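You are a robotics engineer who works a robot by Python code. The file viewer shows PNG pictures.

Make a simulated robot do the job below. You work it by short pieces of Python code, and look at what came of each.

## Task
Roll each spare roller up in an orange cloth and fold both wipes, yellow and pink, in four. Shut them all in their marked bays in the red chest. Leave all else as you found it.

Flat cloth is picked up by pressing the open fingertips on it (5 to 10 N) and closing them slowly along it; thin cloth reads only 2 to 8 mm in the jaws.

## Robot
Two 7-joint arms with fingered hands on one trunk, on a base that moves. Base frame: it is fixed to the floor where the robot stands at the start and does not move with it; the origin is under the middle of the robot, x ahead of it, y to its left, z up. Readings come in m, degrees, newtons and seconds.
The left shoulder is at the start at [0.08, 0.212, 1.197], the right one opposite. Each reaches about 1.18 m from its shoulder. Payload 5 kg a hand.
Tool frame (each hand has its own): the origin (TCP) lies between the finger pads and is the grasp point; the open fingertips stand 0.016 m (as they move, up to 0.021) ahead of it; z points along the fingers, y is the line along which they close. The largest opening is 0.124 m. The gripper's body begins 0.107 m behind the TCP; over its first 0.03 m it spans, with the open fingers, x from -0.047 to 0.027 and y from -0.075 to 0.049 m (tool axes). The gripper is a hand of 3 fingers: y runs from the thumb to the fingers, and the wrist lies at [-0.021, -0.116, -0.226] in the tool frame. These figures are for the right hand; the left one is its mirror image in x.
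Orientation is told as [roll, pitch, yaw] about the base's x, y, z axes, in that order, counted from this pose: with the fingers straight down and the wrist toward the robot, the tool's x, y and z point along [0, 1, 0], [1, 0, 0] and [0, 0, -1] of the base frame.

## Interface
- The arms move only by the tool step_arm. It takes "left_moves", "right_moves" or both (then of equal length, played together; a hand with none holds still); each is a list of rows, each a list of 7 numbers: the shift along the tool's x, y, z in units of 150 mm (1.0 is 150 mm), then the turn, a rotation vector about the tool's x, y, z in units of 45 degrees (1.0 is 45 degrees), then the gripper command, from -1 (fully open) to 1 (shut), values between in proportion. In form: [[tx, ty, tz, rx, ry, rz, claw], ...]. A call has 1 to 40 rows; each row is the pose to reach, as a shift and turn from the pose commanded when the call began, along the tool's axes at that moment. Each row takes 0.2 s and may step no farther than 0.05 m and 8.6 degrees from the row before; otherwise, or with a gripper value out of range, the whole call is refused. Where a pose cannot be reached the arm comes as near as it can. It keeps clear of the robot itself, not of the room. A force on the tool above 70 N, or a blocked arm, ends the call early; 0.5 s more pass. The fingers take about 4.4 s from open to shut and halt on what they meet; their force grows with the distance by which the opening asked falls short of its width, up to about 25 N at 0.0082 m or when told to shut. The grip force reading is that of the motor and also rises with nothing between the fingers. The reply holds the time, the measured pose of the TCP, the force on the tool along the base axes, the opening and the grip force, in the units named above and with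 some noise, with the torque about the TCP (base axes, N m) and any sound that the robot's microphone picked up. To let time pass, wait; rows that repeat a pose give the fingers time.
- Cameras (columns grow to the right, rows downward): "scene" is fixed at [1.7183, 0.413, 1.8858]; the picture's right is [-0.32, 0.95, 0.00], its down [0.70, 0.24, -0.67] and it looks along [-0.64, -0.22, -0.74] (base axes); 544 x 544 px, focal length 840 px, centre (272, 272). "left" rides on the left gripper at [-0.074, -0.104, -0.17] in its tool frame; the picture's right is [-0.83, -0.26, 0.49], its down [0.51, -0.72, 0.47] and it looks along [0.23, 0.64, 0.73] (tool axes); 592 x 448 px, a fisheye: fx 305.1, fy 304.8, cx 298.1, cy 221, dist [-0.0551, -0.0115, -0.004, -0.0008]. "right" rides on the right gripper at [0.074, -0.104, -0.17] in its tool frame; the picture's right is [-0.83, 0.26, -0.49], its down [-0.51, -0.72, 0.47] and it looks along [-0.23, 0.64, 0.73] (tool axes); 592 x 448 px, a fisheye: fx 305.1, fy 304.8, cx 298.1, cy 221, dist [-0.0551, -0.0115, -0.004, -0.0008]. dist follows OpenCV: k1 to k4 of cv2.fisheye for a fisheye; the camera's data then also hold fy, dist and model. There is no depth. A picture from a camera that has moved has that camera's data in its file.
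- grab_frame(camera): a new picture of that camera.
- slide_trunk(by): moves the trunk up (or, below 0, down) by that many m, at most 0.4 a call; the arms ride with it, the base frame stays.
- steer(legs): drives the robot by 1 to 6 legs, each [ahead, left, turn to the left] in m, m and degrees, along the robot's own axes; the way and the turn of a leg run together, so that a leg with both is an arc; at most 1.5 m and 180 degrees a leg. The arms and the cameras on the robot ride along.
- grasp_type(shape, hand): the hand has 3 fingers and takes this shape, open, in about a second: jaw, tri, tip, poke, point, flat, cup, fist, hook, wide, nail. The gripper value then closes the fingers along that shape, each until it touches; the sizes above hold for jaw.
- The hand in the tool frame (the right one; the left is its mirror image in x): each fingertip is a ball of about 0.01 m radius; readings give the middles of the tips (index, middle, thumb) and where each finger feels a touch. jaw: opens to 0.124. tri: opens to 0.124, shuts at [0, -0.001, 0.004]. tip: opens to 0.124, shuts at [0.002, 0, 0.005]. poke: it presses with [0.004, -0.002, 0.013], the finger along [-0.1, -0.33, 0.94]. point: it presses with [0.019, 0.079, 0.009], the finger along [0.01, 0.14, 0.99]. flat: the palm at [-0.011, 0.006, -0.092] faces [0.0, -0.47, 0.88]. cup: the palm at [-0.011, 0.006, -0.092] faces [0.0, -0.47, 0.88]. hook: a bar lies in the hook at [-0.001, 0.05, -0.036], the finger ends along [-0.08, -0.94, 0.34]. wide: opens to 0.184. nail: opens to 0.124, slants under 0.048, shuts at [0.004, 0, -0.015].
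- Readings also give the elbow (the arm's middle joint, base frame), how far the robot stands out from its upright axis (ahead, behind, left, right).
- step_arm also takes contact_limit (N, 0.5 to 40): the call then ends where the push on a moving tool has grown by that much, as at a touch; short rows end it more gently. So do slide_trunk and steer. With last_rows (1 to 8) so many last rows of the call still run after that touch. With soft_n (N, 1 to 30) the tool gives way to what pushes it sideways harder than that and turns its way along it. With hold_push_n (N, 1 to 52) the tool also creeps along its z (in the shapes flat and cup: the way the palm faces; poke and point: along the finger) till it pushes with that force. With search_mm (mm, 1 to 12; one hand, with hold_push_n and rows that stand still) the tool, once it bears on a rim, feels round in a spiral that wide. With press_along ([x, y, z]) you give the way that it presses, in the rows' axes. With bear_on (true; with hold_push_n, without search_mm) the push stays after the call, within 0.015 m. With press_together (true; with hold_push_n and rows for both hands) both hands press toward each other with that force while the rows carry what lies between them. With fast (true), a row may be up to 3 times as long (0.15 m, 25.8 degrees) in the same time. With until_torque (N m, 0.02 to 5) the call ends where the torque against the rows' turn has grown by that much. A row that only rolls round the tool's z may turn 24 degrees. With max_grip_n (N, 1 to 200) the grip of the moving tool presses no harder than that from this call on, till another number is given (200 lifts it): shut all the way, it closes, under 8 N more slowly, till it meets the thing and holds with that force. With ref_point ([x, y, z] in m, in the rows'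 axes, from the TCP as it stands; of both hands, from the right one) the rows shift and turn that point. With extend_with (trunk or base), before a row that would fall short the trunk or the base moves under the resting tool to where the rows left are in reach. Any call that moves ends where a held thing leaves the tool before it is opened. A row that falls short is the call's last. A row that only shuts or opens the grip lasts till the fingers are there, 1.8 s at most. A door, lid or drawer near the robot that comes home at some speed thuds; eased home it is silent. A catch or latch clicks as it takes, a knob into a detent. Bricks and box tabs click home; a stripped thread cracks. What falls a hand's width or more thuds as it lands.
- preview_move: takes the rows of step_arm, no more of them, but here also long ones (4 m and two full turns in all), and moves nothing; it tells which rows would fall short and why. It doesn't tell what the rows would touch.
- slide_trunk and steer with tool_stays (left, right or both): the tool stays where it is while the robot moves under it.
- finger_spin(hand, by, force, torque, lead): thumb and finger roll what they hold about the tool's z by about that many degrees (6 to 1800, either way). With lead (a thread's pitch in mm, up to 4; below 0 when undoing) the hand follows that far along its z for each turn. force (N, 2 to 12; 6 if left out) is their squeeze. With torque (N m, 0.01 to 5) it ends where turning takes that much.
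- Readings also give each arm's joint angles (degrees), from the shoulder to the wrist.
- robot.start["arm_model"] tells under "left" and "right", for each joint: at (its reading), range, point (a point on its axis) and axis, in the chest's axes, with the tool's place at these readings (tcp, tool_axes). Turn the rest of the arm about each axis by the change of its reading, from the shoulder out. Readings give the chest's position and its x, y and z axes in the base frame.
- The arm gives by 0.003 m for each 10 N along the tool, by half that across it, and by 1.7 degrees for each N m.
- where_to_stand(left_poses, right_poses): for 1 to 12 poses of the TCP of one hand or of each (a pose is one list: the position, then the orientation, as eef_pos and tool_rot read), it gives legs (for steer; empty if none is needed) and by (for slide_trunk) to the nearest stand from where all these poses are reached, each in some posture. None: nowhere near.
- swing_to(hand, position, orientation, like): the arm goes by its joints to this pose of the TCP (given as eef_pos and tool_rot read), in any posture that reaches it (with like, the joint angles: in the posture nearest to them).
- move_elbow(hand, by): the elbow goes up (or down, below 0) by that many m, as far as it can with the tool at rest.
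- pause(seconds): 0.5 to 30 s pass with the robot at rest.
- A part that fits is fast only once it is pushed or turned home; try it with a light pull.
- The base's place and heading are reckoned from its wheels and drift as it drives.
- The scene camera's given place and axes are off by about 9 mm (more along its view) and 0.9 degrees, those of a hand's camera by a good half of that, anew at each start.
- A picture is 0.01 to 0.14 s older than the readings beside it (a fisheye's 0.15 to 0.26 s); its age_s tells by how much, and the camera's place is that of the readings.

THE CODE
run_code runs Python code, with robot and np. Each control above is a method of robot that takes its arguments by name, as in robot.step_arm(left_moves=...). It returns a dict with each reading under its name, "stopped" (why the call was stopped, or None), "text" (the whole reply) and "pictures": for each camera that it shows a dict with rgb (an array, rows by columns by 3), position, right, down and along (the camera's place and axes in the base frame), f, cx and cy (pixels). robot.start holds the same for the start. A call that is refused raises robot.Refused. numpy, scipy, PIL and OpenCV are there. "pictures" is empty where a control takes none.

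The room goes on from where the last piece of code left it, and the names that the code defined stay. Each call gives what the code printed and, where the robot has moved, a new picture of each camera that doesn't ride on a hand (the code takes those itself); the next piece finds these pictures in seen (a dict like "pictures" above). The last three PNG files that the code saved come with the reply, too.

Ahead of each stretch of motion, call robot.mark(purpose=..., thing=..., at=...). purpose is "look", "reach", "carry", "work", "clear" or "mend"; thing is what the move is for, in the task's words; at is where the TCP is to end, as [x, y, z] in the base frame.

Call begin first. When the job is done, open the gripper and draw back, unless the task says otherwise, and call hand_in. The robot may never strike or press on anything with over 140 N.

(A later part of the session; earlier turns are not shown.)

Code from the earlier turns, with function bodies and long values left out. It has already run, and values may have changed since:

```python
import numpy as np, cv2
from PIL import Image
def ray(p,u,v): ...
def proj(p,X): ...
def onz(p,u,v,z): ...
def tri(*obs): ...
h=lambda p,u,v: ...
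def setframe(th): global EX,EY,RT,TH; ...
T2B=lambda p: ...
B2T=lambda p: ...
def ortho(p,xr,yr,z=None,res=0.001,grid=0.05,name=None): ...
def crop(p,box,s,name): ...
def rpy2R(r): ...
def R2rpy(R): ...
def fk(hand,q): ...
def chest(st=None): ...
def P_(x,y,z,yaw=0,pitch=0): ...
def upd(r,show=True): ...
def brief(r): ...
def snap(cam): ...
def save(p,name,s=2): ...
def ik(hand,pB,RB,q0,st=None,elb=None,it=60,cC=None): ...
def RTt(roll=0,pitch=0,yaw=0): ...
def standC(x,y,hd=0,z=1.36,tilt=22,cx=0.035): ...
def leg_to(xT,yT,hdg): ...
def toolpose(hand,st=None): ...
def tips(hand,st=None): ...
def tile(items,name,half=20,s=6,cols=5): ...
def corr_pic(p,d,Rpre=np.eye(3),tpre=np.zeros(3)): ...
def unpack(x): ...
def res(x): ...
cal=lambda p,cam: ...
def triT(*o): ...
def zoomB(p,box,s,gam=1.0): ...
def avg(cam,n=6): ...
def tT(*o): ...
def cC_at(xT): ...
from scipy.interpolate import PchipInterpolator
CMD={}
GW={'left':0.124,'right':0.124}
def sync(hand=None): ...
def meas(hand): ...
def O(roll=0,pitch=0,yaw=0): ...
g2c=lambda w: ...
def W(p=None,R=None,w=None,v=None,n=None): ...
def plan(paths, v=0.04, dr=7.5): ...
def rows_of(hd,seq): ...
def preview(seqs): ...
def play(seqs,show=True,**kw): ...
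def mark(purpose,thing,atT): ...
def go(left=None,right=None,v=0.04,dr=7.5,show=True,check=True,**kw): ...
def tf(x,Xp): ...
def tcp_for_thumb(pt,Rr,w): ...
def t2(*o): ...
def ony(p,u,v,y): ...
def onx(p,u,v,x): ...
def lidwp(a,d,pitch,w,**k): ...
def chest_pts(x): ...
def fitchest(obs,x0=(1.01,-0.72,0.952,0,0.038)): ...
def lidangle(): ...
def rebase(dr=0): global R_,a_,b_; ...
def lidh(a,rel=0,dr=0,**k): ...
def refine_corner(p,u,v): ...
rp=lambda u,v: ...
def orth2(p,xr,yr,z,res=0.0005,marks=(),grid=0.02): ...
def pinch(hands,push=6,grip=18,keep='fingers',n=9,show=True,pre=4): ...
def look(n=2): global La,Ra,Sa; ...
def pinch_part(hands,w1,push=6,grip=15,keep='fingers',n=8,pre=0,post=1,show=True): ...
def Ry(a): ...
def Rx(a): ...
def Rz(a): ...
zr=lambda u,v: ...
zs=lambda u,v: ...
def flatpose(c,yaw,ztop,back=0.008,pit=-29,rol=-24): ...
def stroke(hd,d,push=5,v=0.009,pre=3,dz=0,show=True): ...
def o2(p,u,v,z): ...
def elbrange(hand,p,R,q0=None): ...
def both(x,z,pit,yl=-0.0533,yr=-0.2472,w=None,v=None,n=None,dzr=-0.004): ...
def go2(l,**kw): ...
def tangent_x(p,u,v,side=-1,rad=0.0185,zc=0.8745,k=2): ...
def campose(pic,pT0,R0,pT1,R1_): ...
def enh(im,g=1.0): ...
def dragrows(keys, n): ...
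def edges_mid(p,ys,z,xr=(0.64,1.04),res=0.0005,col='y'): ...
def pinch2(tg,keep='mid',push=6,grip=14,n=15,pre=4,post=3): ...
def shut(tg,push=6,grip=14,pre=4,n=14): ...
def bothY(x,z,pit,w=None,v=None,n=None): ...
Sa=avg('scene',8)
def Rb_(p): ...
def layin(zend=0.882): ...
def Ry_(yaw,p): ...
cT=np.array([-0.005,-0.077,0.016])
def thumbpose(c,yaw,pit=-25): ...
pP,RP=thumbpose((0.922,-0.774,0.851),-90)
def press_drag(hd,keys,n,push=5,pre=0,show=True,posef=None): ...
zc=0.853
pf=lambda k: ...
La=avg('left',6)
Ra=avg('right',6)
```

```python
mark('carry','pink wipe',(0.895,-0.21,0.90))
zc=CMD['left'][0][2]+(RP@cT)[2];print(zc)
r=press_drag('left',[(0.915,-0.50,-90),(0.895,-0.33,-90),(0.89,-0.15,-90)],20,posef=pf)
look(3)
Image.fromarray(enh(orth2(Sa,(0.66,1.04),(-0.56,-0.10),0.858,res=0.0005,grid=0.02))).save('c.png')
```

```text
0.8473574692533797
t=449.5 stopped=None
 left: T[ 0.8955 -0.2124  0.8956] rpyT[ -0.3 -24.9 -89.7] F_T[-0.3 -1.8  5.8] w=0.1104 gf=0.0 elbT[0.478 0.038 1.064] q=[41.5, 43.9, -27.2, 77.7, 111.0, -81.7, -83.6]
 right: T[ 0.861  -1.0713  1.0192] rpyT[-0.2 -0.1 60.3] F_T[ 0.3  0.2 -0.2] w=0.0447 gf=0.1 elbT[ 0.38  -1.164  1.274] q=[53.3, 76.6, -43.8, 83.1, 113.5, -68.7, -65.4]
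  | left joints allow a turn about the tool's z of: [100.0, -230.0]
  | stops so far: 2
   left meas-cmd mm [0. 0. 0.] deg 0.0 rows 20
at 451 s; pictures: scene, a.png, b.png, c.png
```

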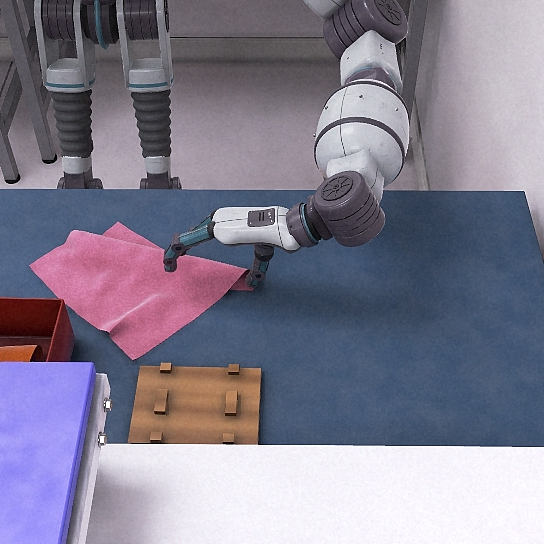

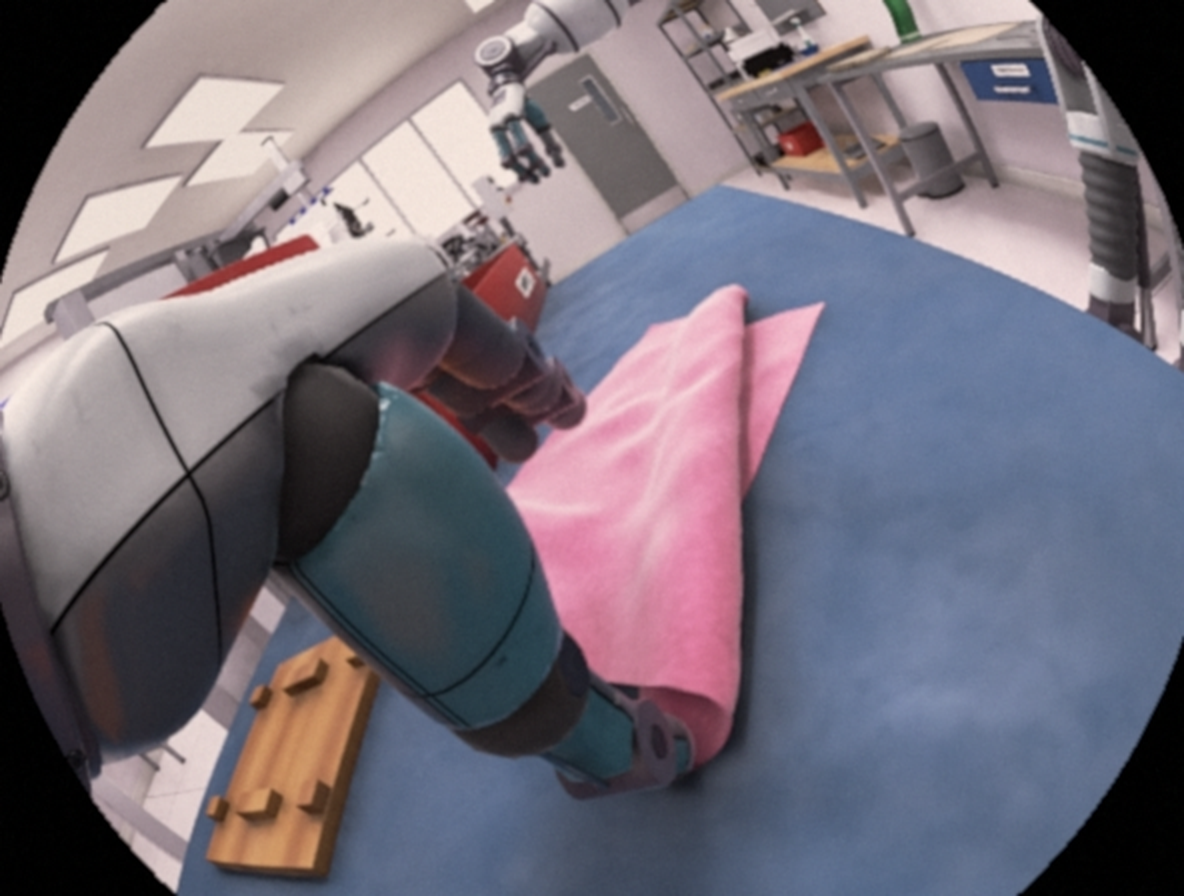

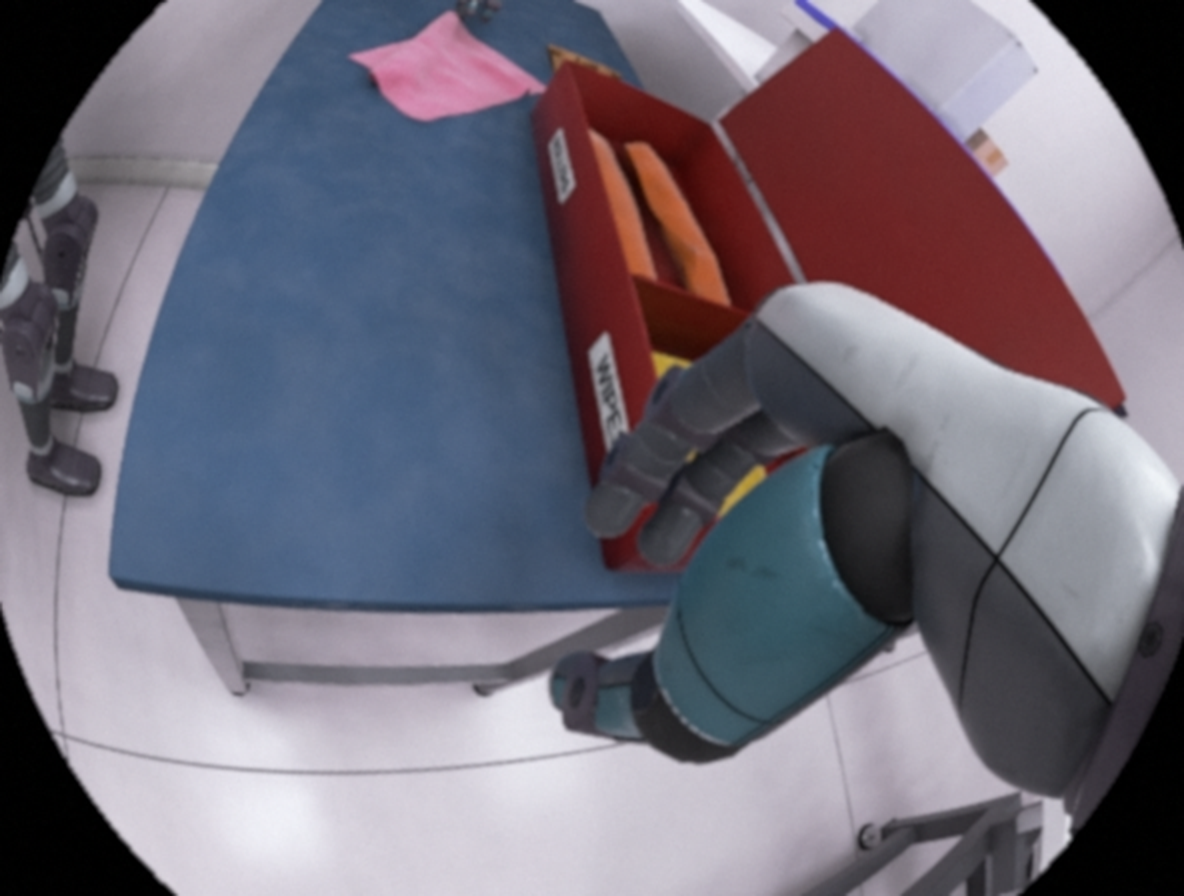

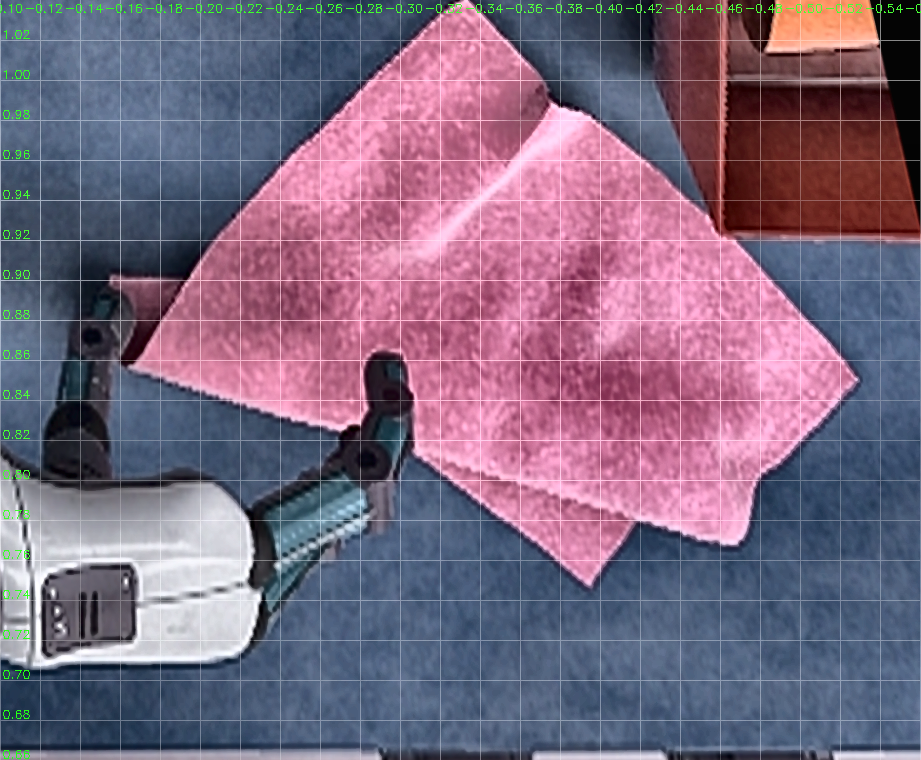

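```python
Re=Ry_(-137,-1);pe=np.array([0.929,-0.418,0.872])
elbrange('left',pe,Re)
mark('reach','edge of the pink wipe',pe)
pc=CMD['left'][0]
r=go(left=[W(pc+[0,0.014,0.014],RP,v=0.008),W(pc+[0.005,0.0,0.05],Ry_(-95,-18),v=0.02),W((0.915,-0.36,0.925),Ry_(-125,-4)),W(pe+[0,0,0.03],Re,v=0.025),W(pe+[0,0,0.006],Re,v=0.012)])
look(3)
mk=[B2T(t)[:2] for t in tips('left')];print(mk)
Image.fromarray(np.hstack([orth2(p,(0.80,1.06),(-0.56,-0.28),z,res=0.0005,grid=0.02,marks=mk) for p,z in ((La,0.855),(Sa,0.858))])).save('c.png')
```

```text
left [ 0.929 -0.418  0.872] elb[ 0.61 -0.25  1.02] err65 mg0(j6) | elb[ 0.63 -0.17  1.06] err0 mg6(j6) | elb[ 0.66 -0.12  1.12] err0 mg19(j6) | elb[ 0.68 -0.1   1.19] err0 mg30(j6)
t=454.7 stopped=None
 left: T[ 0.9274 -0.4185  0.8774] rpyT[   0.4   -1.5 -137.1] F_T[ 0.1 -0.7  0.8] w=0.1179 gf=0.0 elbT[ 0.646 -0.13   1.094] q=[64.0, 21.8, -52.3, 68.4, 88.0, -101.2, -98.8]
 right: T[ 0.8618 -1.0712  1.0194] rpyT[-0.2 -0.1 60.3] F_T[ 0.4  0.3 -0.1] w=0.0447 gf=0.2 elbT[ 0.38  -1.164  1.274] q=[53.3, 76.7, -43.8, 83.2, 113.5, -68.7, -65.3]
  | left joints allow a turn about the tool's z of: [90.0, -230.0]
  | stops so far: 2
   left meas-cmd mm [-1.6 -0.5 -0.6] deg 0.6 rows 14
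[array([ 0.8693, -0.4607]), array([ 0.8863, -0.4786]), array([ 0.98  , -0.3697])]
at 456 s; pictures: scene, a.png, b.png, c.png
```

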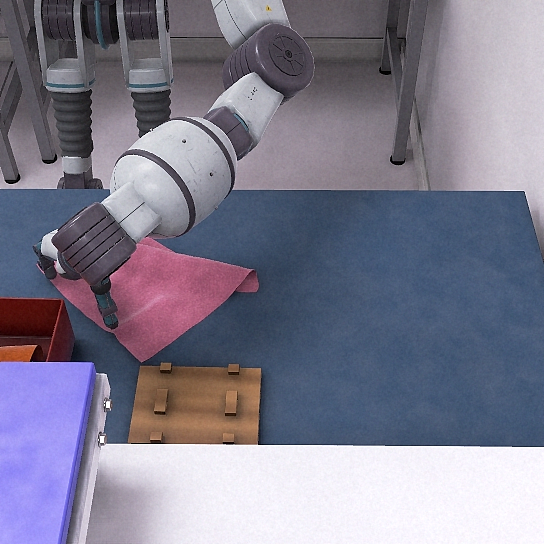

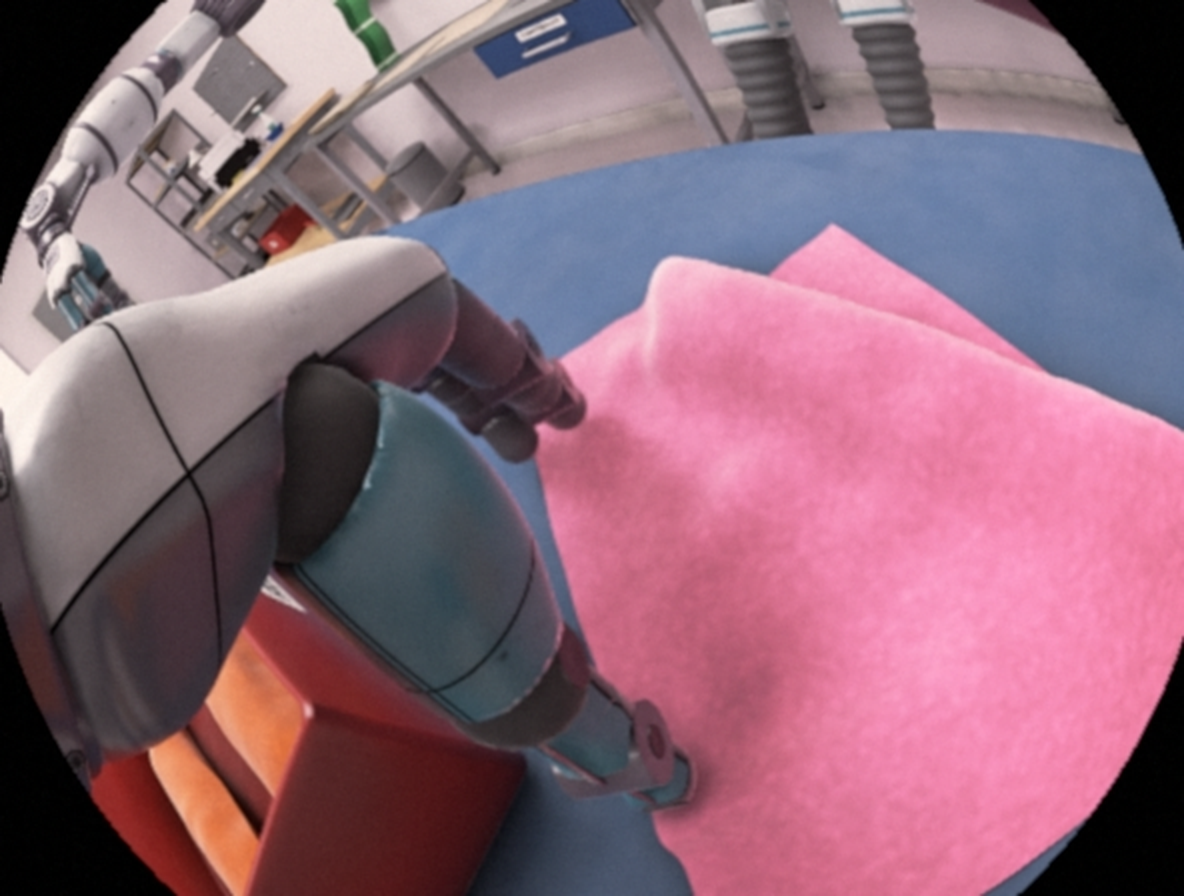

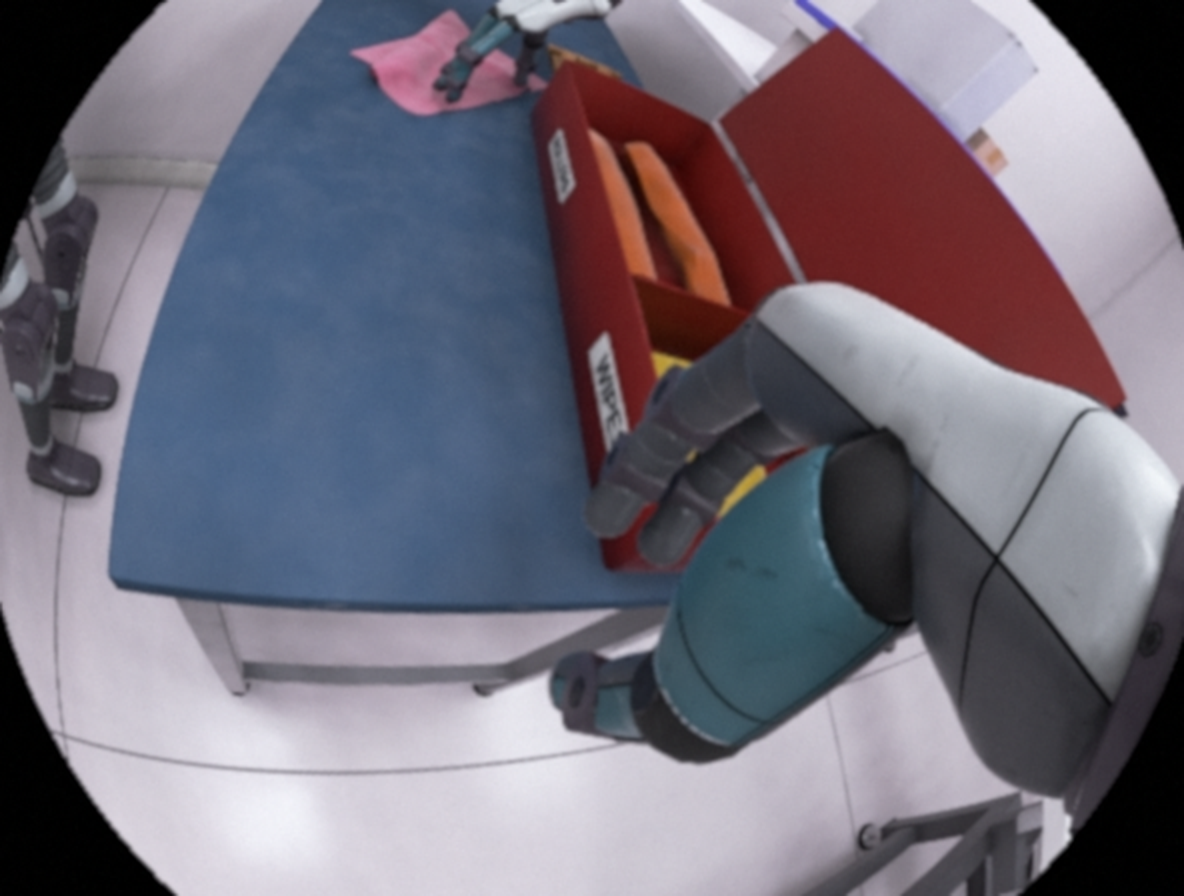

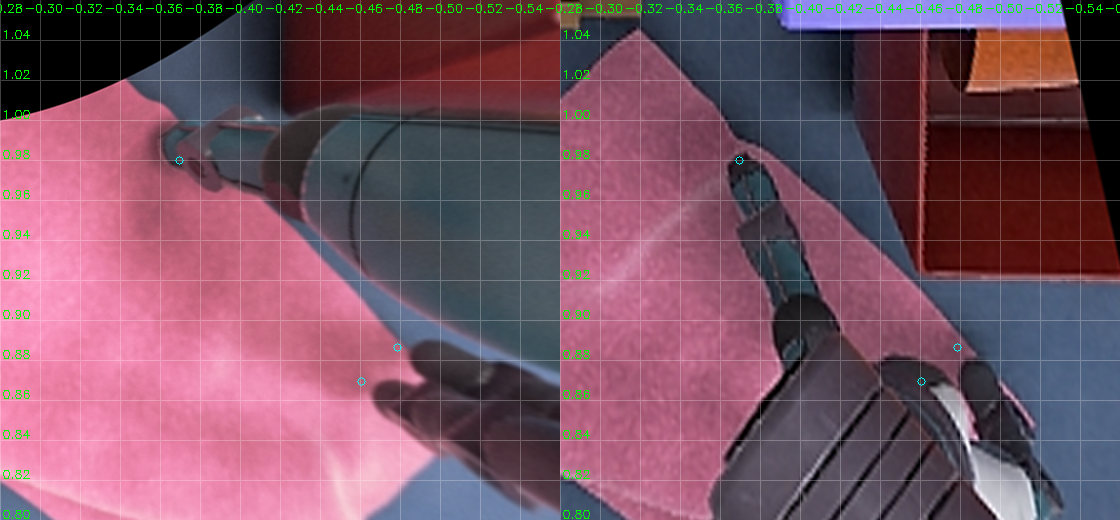

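```python
mark('work','pink wipe',(0.695,-0.28,0.868))
CMD_z=0.871
r=go(left=[W((0.922,-0.411,0.873),Re,n=2)],show=False)
s=[(np.array([0.922,-0.411,CMD_z]),Re,0.124)]*5+dragrows([(0.922,-0.411,-137),(0.82,-0.365,-108),(0.72,-0.33,-93),(0.693,-0.275,-92)],30)
print(preview({'left':s})[:60])
r=play({'left':s},True,hold_push_n=6)
look()
```

```text
every row is in reach
left fingertips at the last pose, as n
t=465.2 stopped=None
 left: T[ 0.6923 -0.2751  0.8669] rpyT[  0.1  -1.2 -92.4] F_T[-0.4 -1.3  5.9] w=0.1137 gf=0.0 elbT[0.367 0.114 1.102] q=[25.5, 57.9, -33.0, 118.4, 86.1, -68.1, -57.1]
 right: T[ 0.8614 -1.0711  1.0194] rpyT[-0.2 -0.1 60.3] F_T[ 0.4  0.3 -0.1] w=0.0447 gf=0.0 elbT[ 0.38  -1.164  1.274] q=[53.3, 76.7, -43.8, 83.2, 113.5, -68.7, -65.3]
  | left joints allow a turn about the tool's z of: [160.0, -160.0]
  | stops so far: 2
   left meas-cmd mm [0. 0. 0.] deg 0.0 rows 35
at 466 s; pictures: scene, a.png, b.png
```

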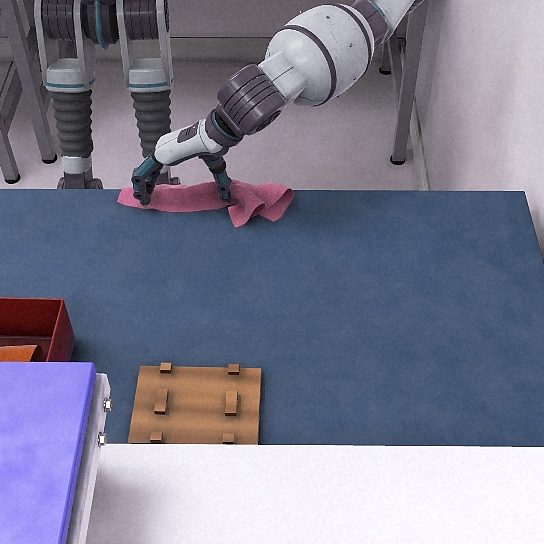

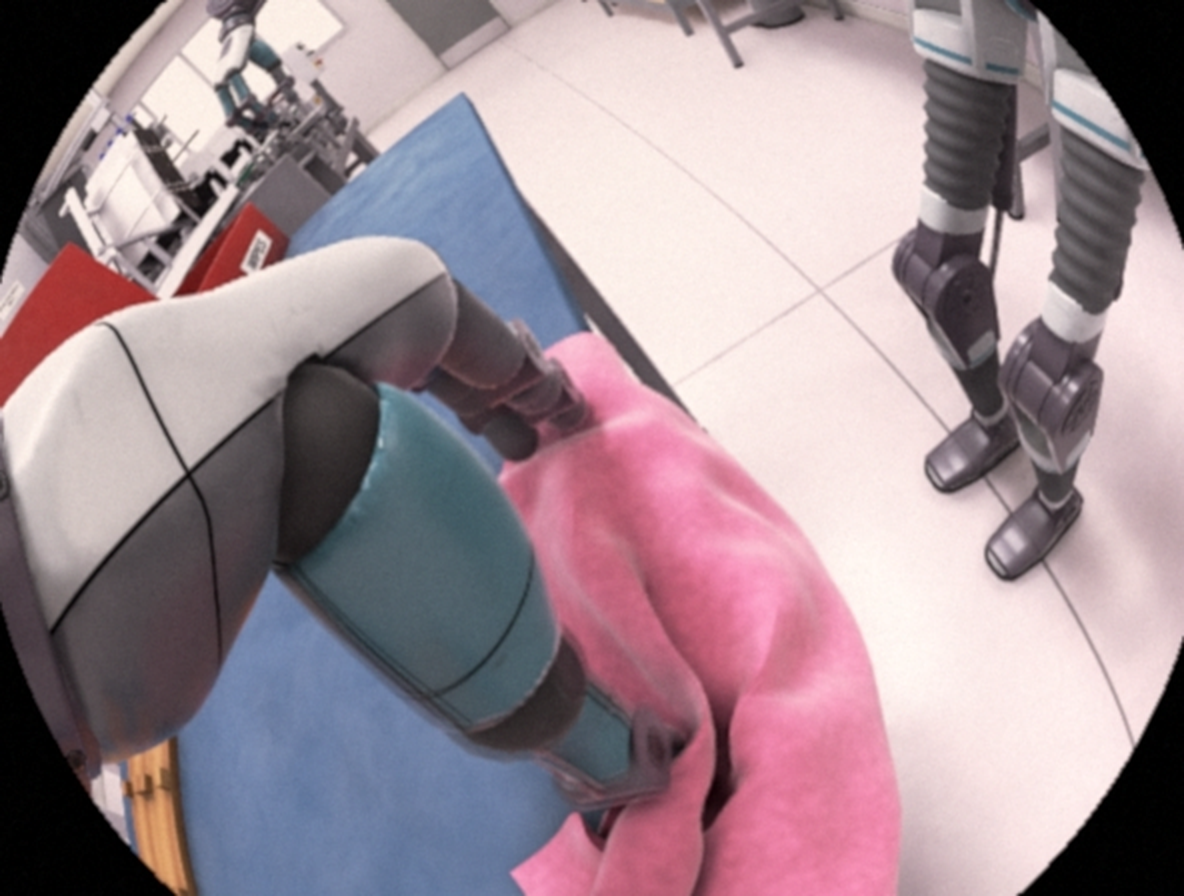

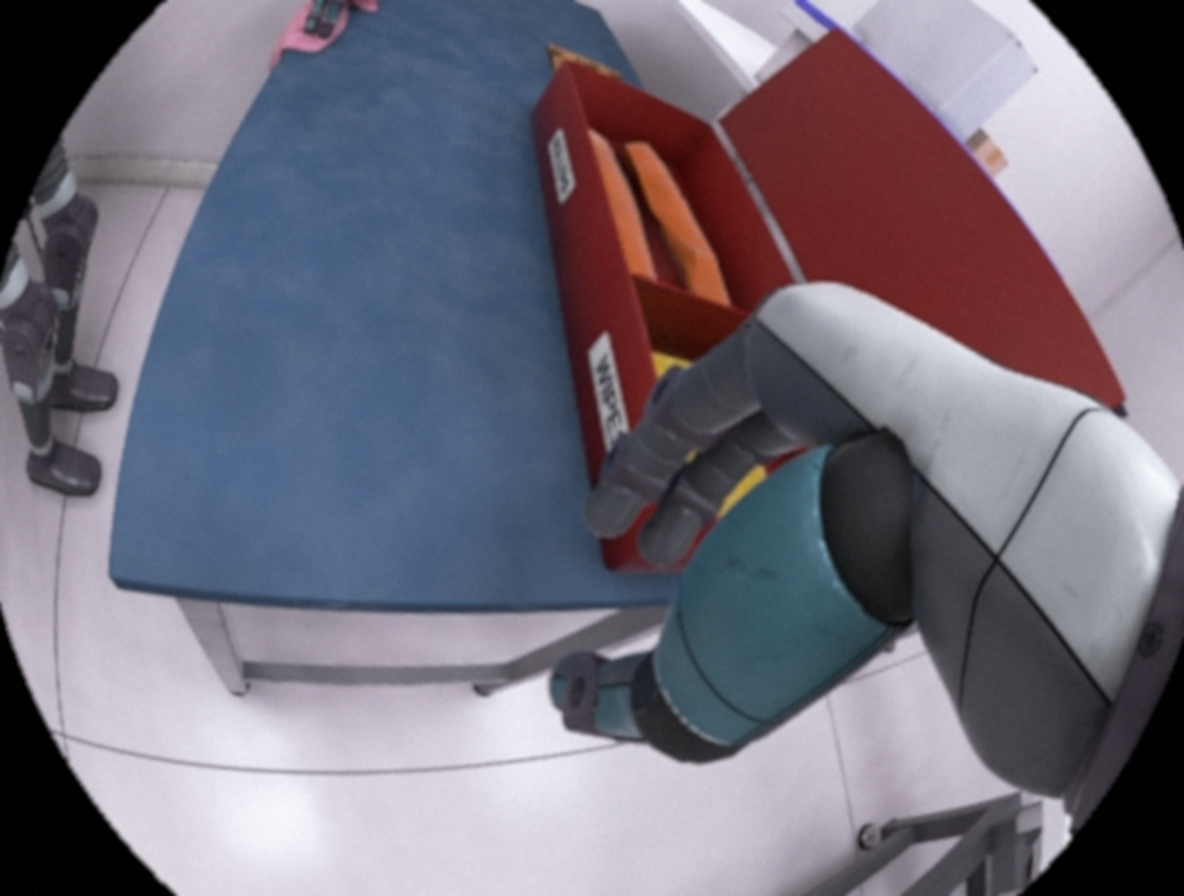

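```python
mark('work','pink wipe',(0.688,-0.45,0.868))
CMD_z=CMD['left'][0][2]
s=dragrows([(0.6923,-0.2751,-92.4),(0.688,-0.36,-90),(0.688,-0.45,-90)],13)
print(preview({'left':s})[:60])
r=play({'left':s},True,hold_push_n=6)
look()
```

```text
every row is in reach
left fingertips at the last pose, as n
t=469.6 stopped=None
 left: T[ 0.689  -0.4493  0.8656] rpyT[  0.   -1.2 -89.9] F_T[-0.5  0.6  5.8] w=0.1119 gf=0.0 elbT[0.434 0.01  1.012] q=[33.1, 40.4, -43.9, 121.3, 67.0, -72.1, -36.7]
 right: T[ 0.8614 -1.071   1.0191] rpyT[-0.2 -0.1 60.3] F_T[ 0.4  0.3 -0.3] w=0.0447 gf=0.1 elbT[ 0.38  -1.165  1.274] q=[53.3, 76.7, -43.8, 83.2, 113.4, -68.7, -65.3]
  | left joints allow a turn about the tool's z of: [210.0, -140.0]
  | stops so far: 2
   left meas-cmd mm [0. 0. 0.] deg 0.0 rows 13
at 471 s; pictures: scene, a.png, b.png
```

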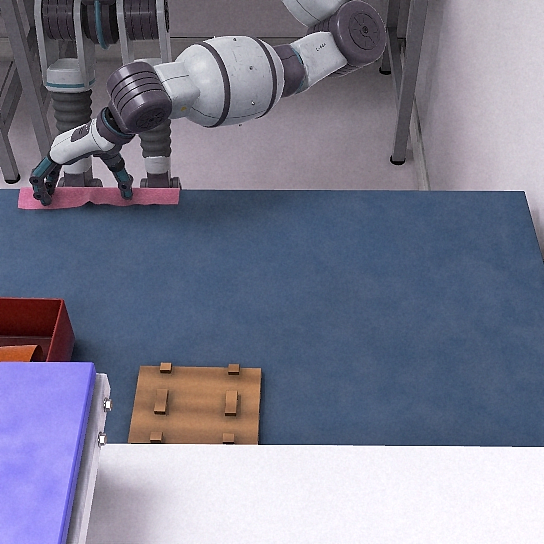

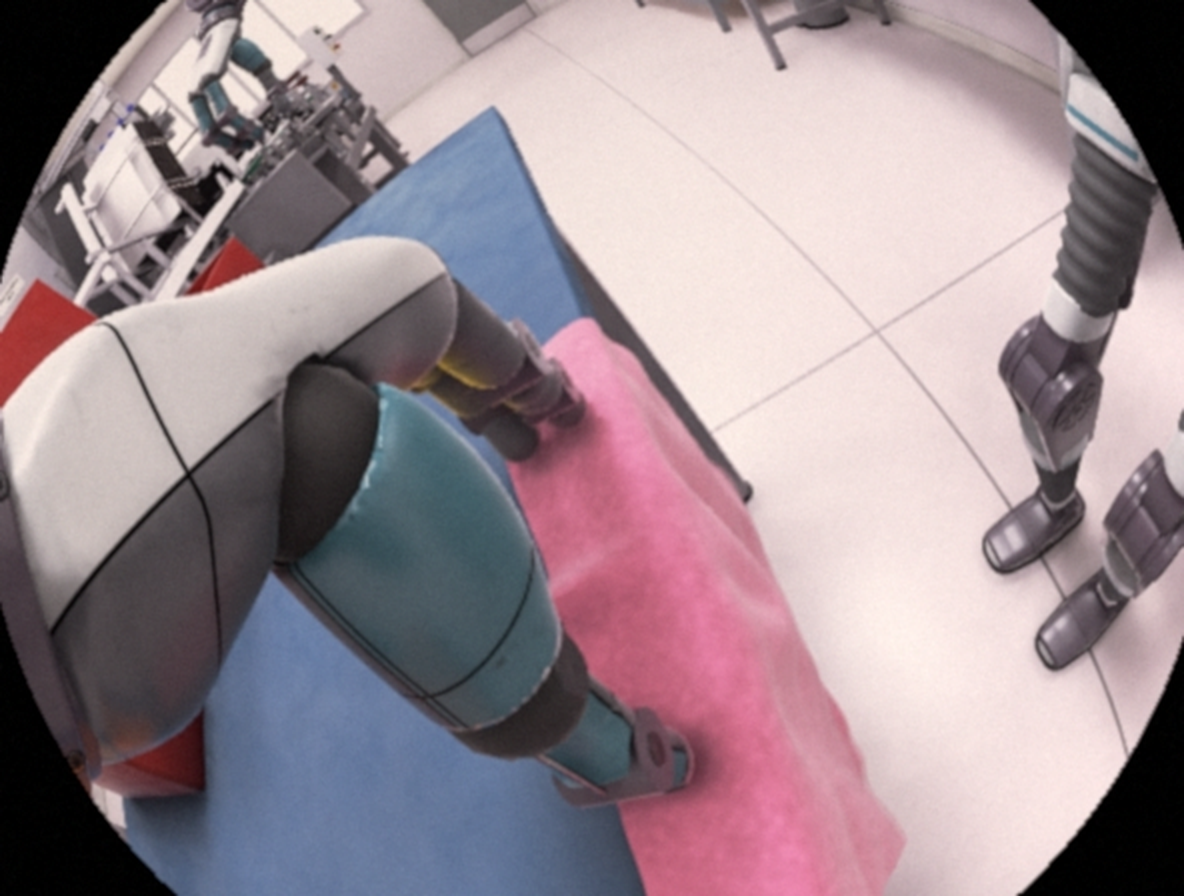

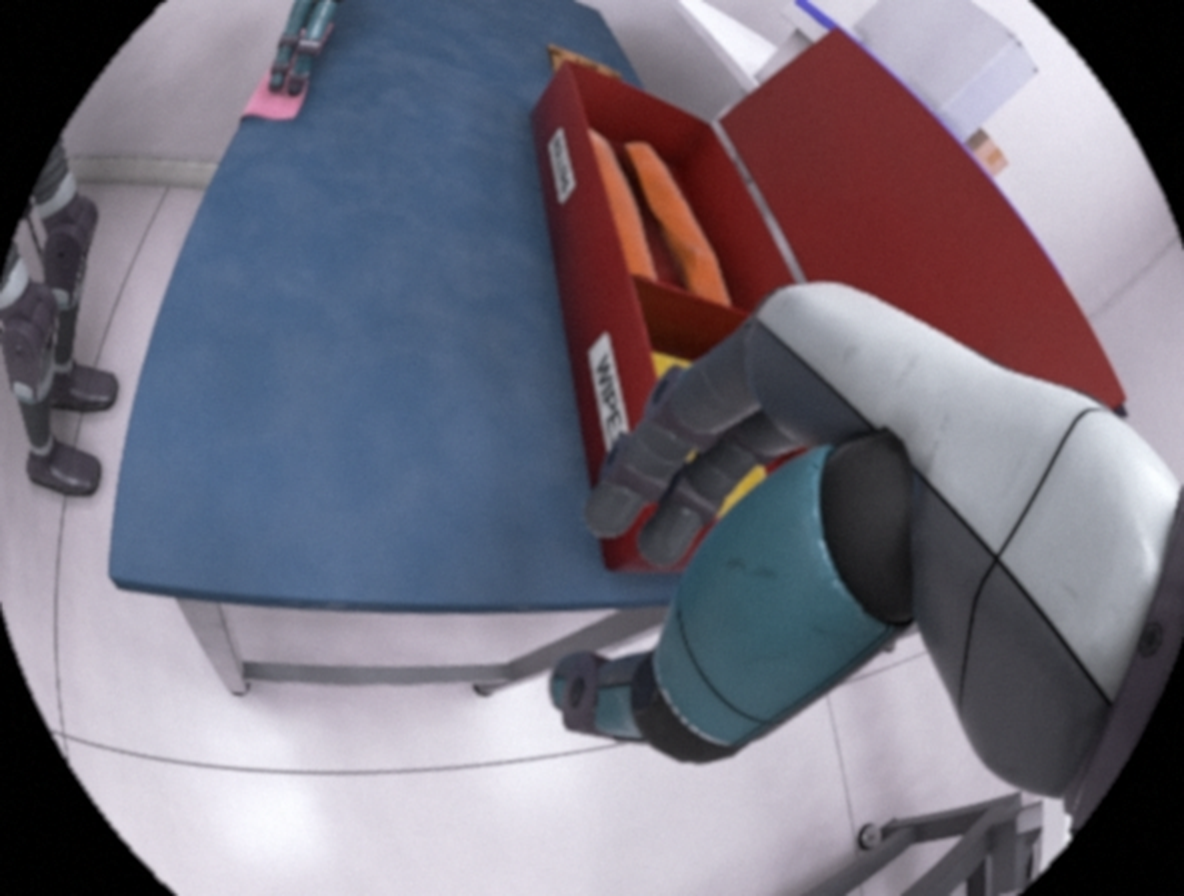

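```python
mark('work','pink wipe',(0.968,-0.305,0.868))
CMD_z=CMD['left'][0][2]
s=dragrows([(0.689,-0.449,-90),(0.79,-0.415,-90),(0.885,-0.36,-90),(0.968,-0.305,-90)],26)
print(preview({'left':s})[:60])
r=play({'left':s},True,hold_push_n=6)
look(3)
Image.fromarray(orth2(Sa,(0.62,1.06),(-0.54,-0.08),0.858,res=0.0005,grid=0.05)).save('b.png')
```

```text
every row is in reach
left fingertips at the last pose, as n
t=476.8 stopped=None
 left: T[ 0.9663 -0.306   0.8673] rpyT[  0.1  -1.1 -89.8] F_T[-1.1 -1.5  6.9] w=0.111 gf=0.1 elbT[ 0.571 -0.038  1.069] q=[54.0, 33.3, -39.4, 76.4, 83.1, -80.7, -68.0]
 right: T[ 0.8611 -1.071   1.0193] rpyT[-0.2 -0.1 60.3] F_T[0.3 0.2 0. ] w=0.0447 gf=0.0 elbT[ 0.38  -1.164  1.274] q=[53.3, 76.7, -43.8, 83.2, 113.5, -68.7, -65.3]
  | left joints allow a turn about the tool's z of: [120.0, -210.0]
  | stops so far: 2
   left meas-cmd mm [0. 0. 0.] deg 0.0 rows 26
at 478 s; pictures: scene, a.png, b.png
```

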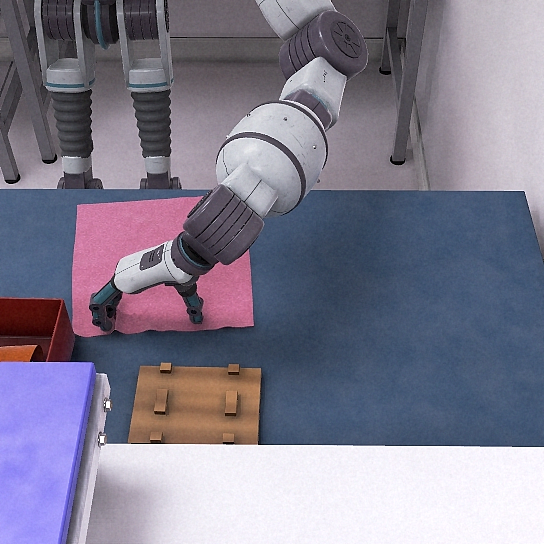

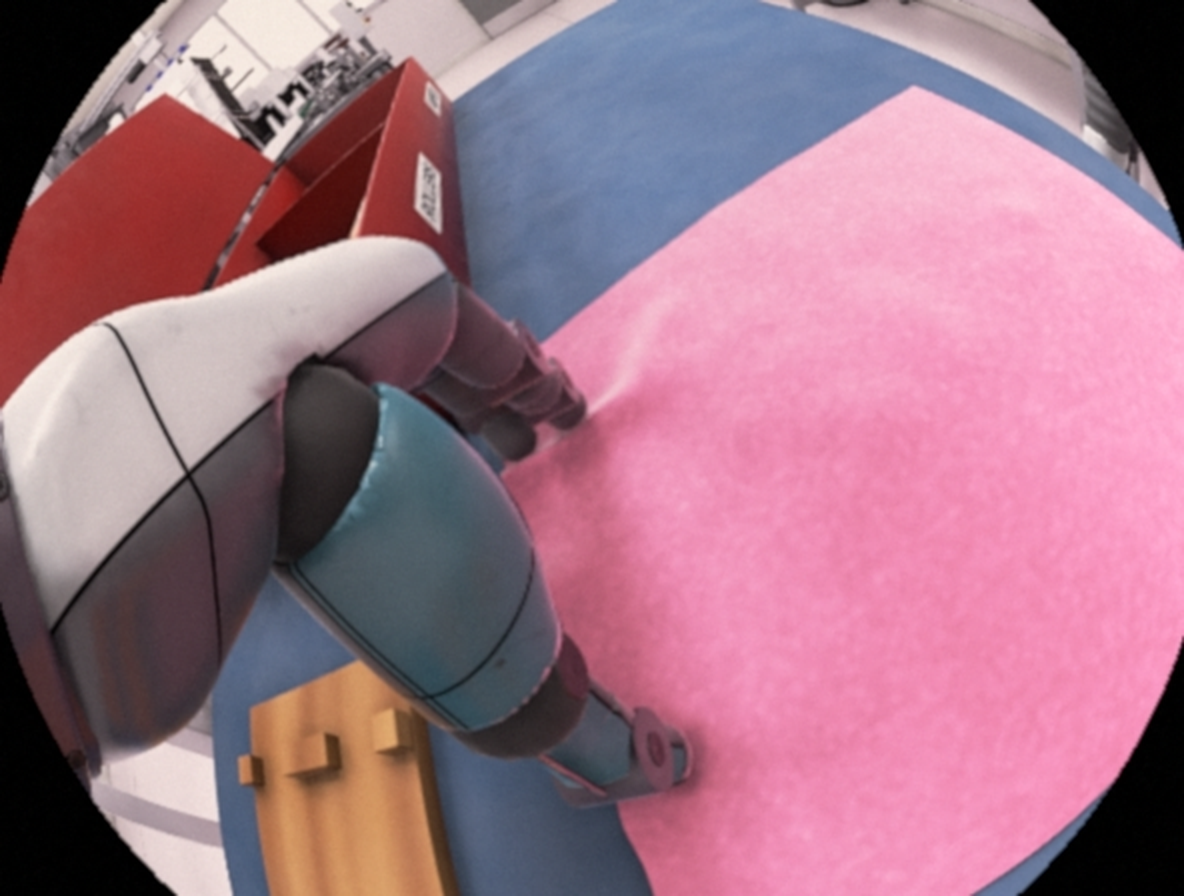

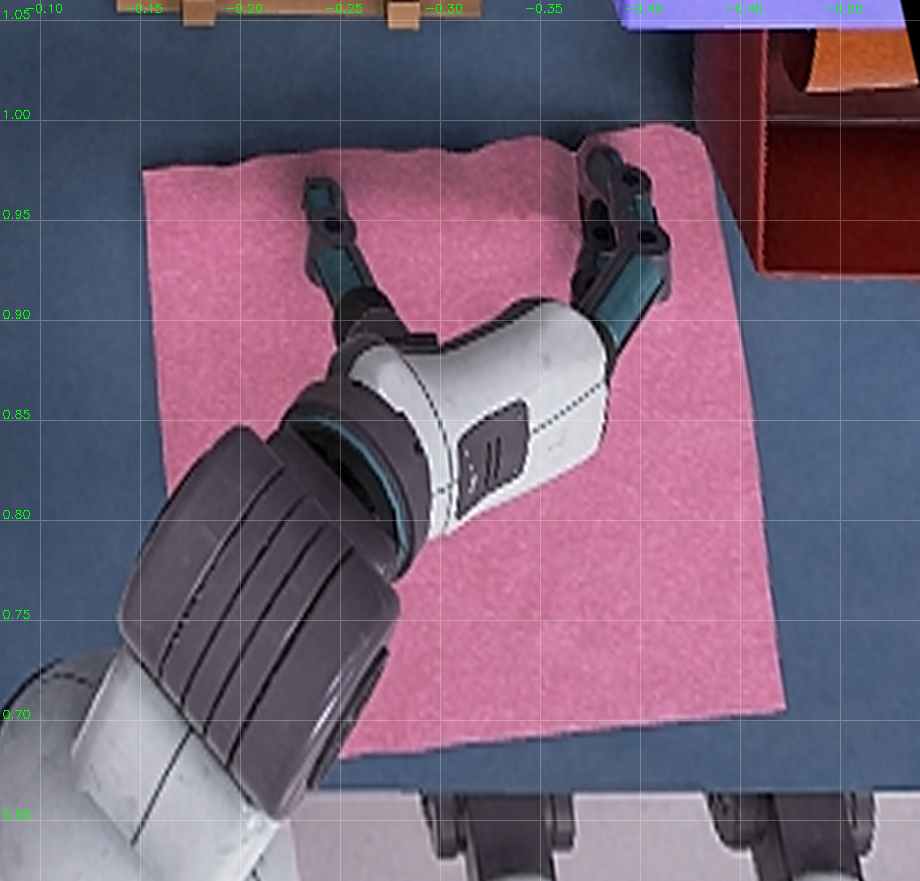

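```python
mark('reach','middle line of the pink wipe',(0.829,-0.200,0.873))
Rk=Ry_(5.5,0.3)
pc=CMD['left'][0]
r=go(left=[W(pc+[0,0,0.028],Ry_(-88,-1),v=0.012),W((0.90,-0.24,0.925),Ry_(-45,0),w=0.09),W((0.834,-0.20,0.912),Rk,w=0.06),W((0.829,-0.200,0.880),Rk,v=0.012)],
     right=[W((0.86,-0.99,1.01),Ry_(52,0)),W((0.855,-0.72,0.97),Ry_(28,0),w=0.055),W((0.851,-0.44,0.915),Rk,w=0.06),W((0.850,-0.418,0.876),Rk)])
look(3)
for hd in('left','right'): print([np.round(B2T(t),4) for t in tips(hd)])
mk=[B2T(t)[:2] for hd in('left','right') for t in tips(hd)]
Image.fromarray(orth2(Sa,(0.64,1.04),(-0.50,-0.12),0.858,res=0.0004,grid=0.02,marks=mk)).save('c.png')
```

```text
t=483.6 stopped=None
 left: T[ 0.8306 -0.1982  0.8787] rpyT[0.2 0.3 5.5] F_T[-0.1 -0.4  0.9] w=0.0597 gf=0.1 elbT[0.354 0.058 1.028] q=[20.0, 46.7, -22.0, 121.0, 22.5, -76.2, 43.5]
 right: T[ 0.8509 -0.4181  0.8762] rpyT[-0.1  0.2  5.2] F_T[0.3 0.1 0. ] w=0.0585 gf=0.0 elbT[ 0.578 -0.853  1.019] q=[52.2, 22.0, -65.7, 109.7, 13.3, -88.0, 62.9]
  | left joints allow a turn about the tool's z of: [230.0, -60.0]
  | right joints allow a turn about the tool's z of: [40.0, -240.0]
  | stops so far: 2
   left meas-cmd mm [ 1.6  1.8 -1.3] deg 0.2 rows 19
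   right meas-cmd mm [ 0.9 -0.1  0.2] deg 0.3 rows 19
[array([ 0.8703, -0.2031,  0.8739]), array([ 0.8686, -0.1794,  0.8739]), array([ 0.7895, -0.2022,  0.8748])]
[array([ 0.889 , -0.4059,  0.8704]), array([ 0.8911, -0.4306,  0.8707]), array([ 0.8106, -0.4213,  0.8737])]
at 484 s; pictures: scene, a.png, b.png, c.png
```

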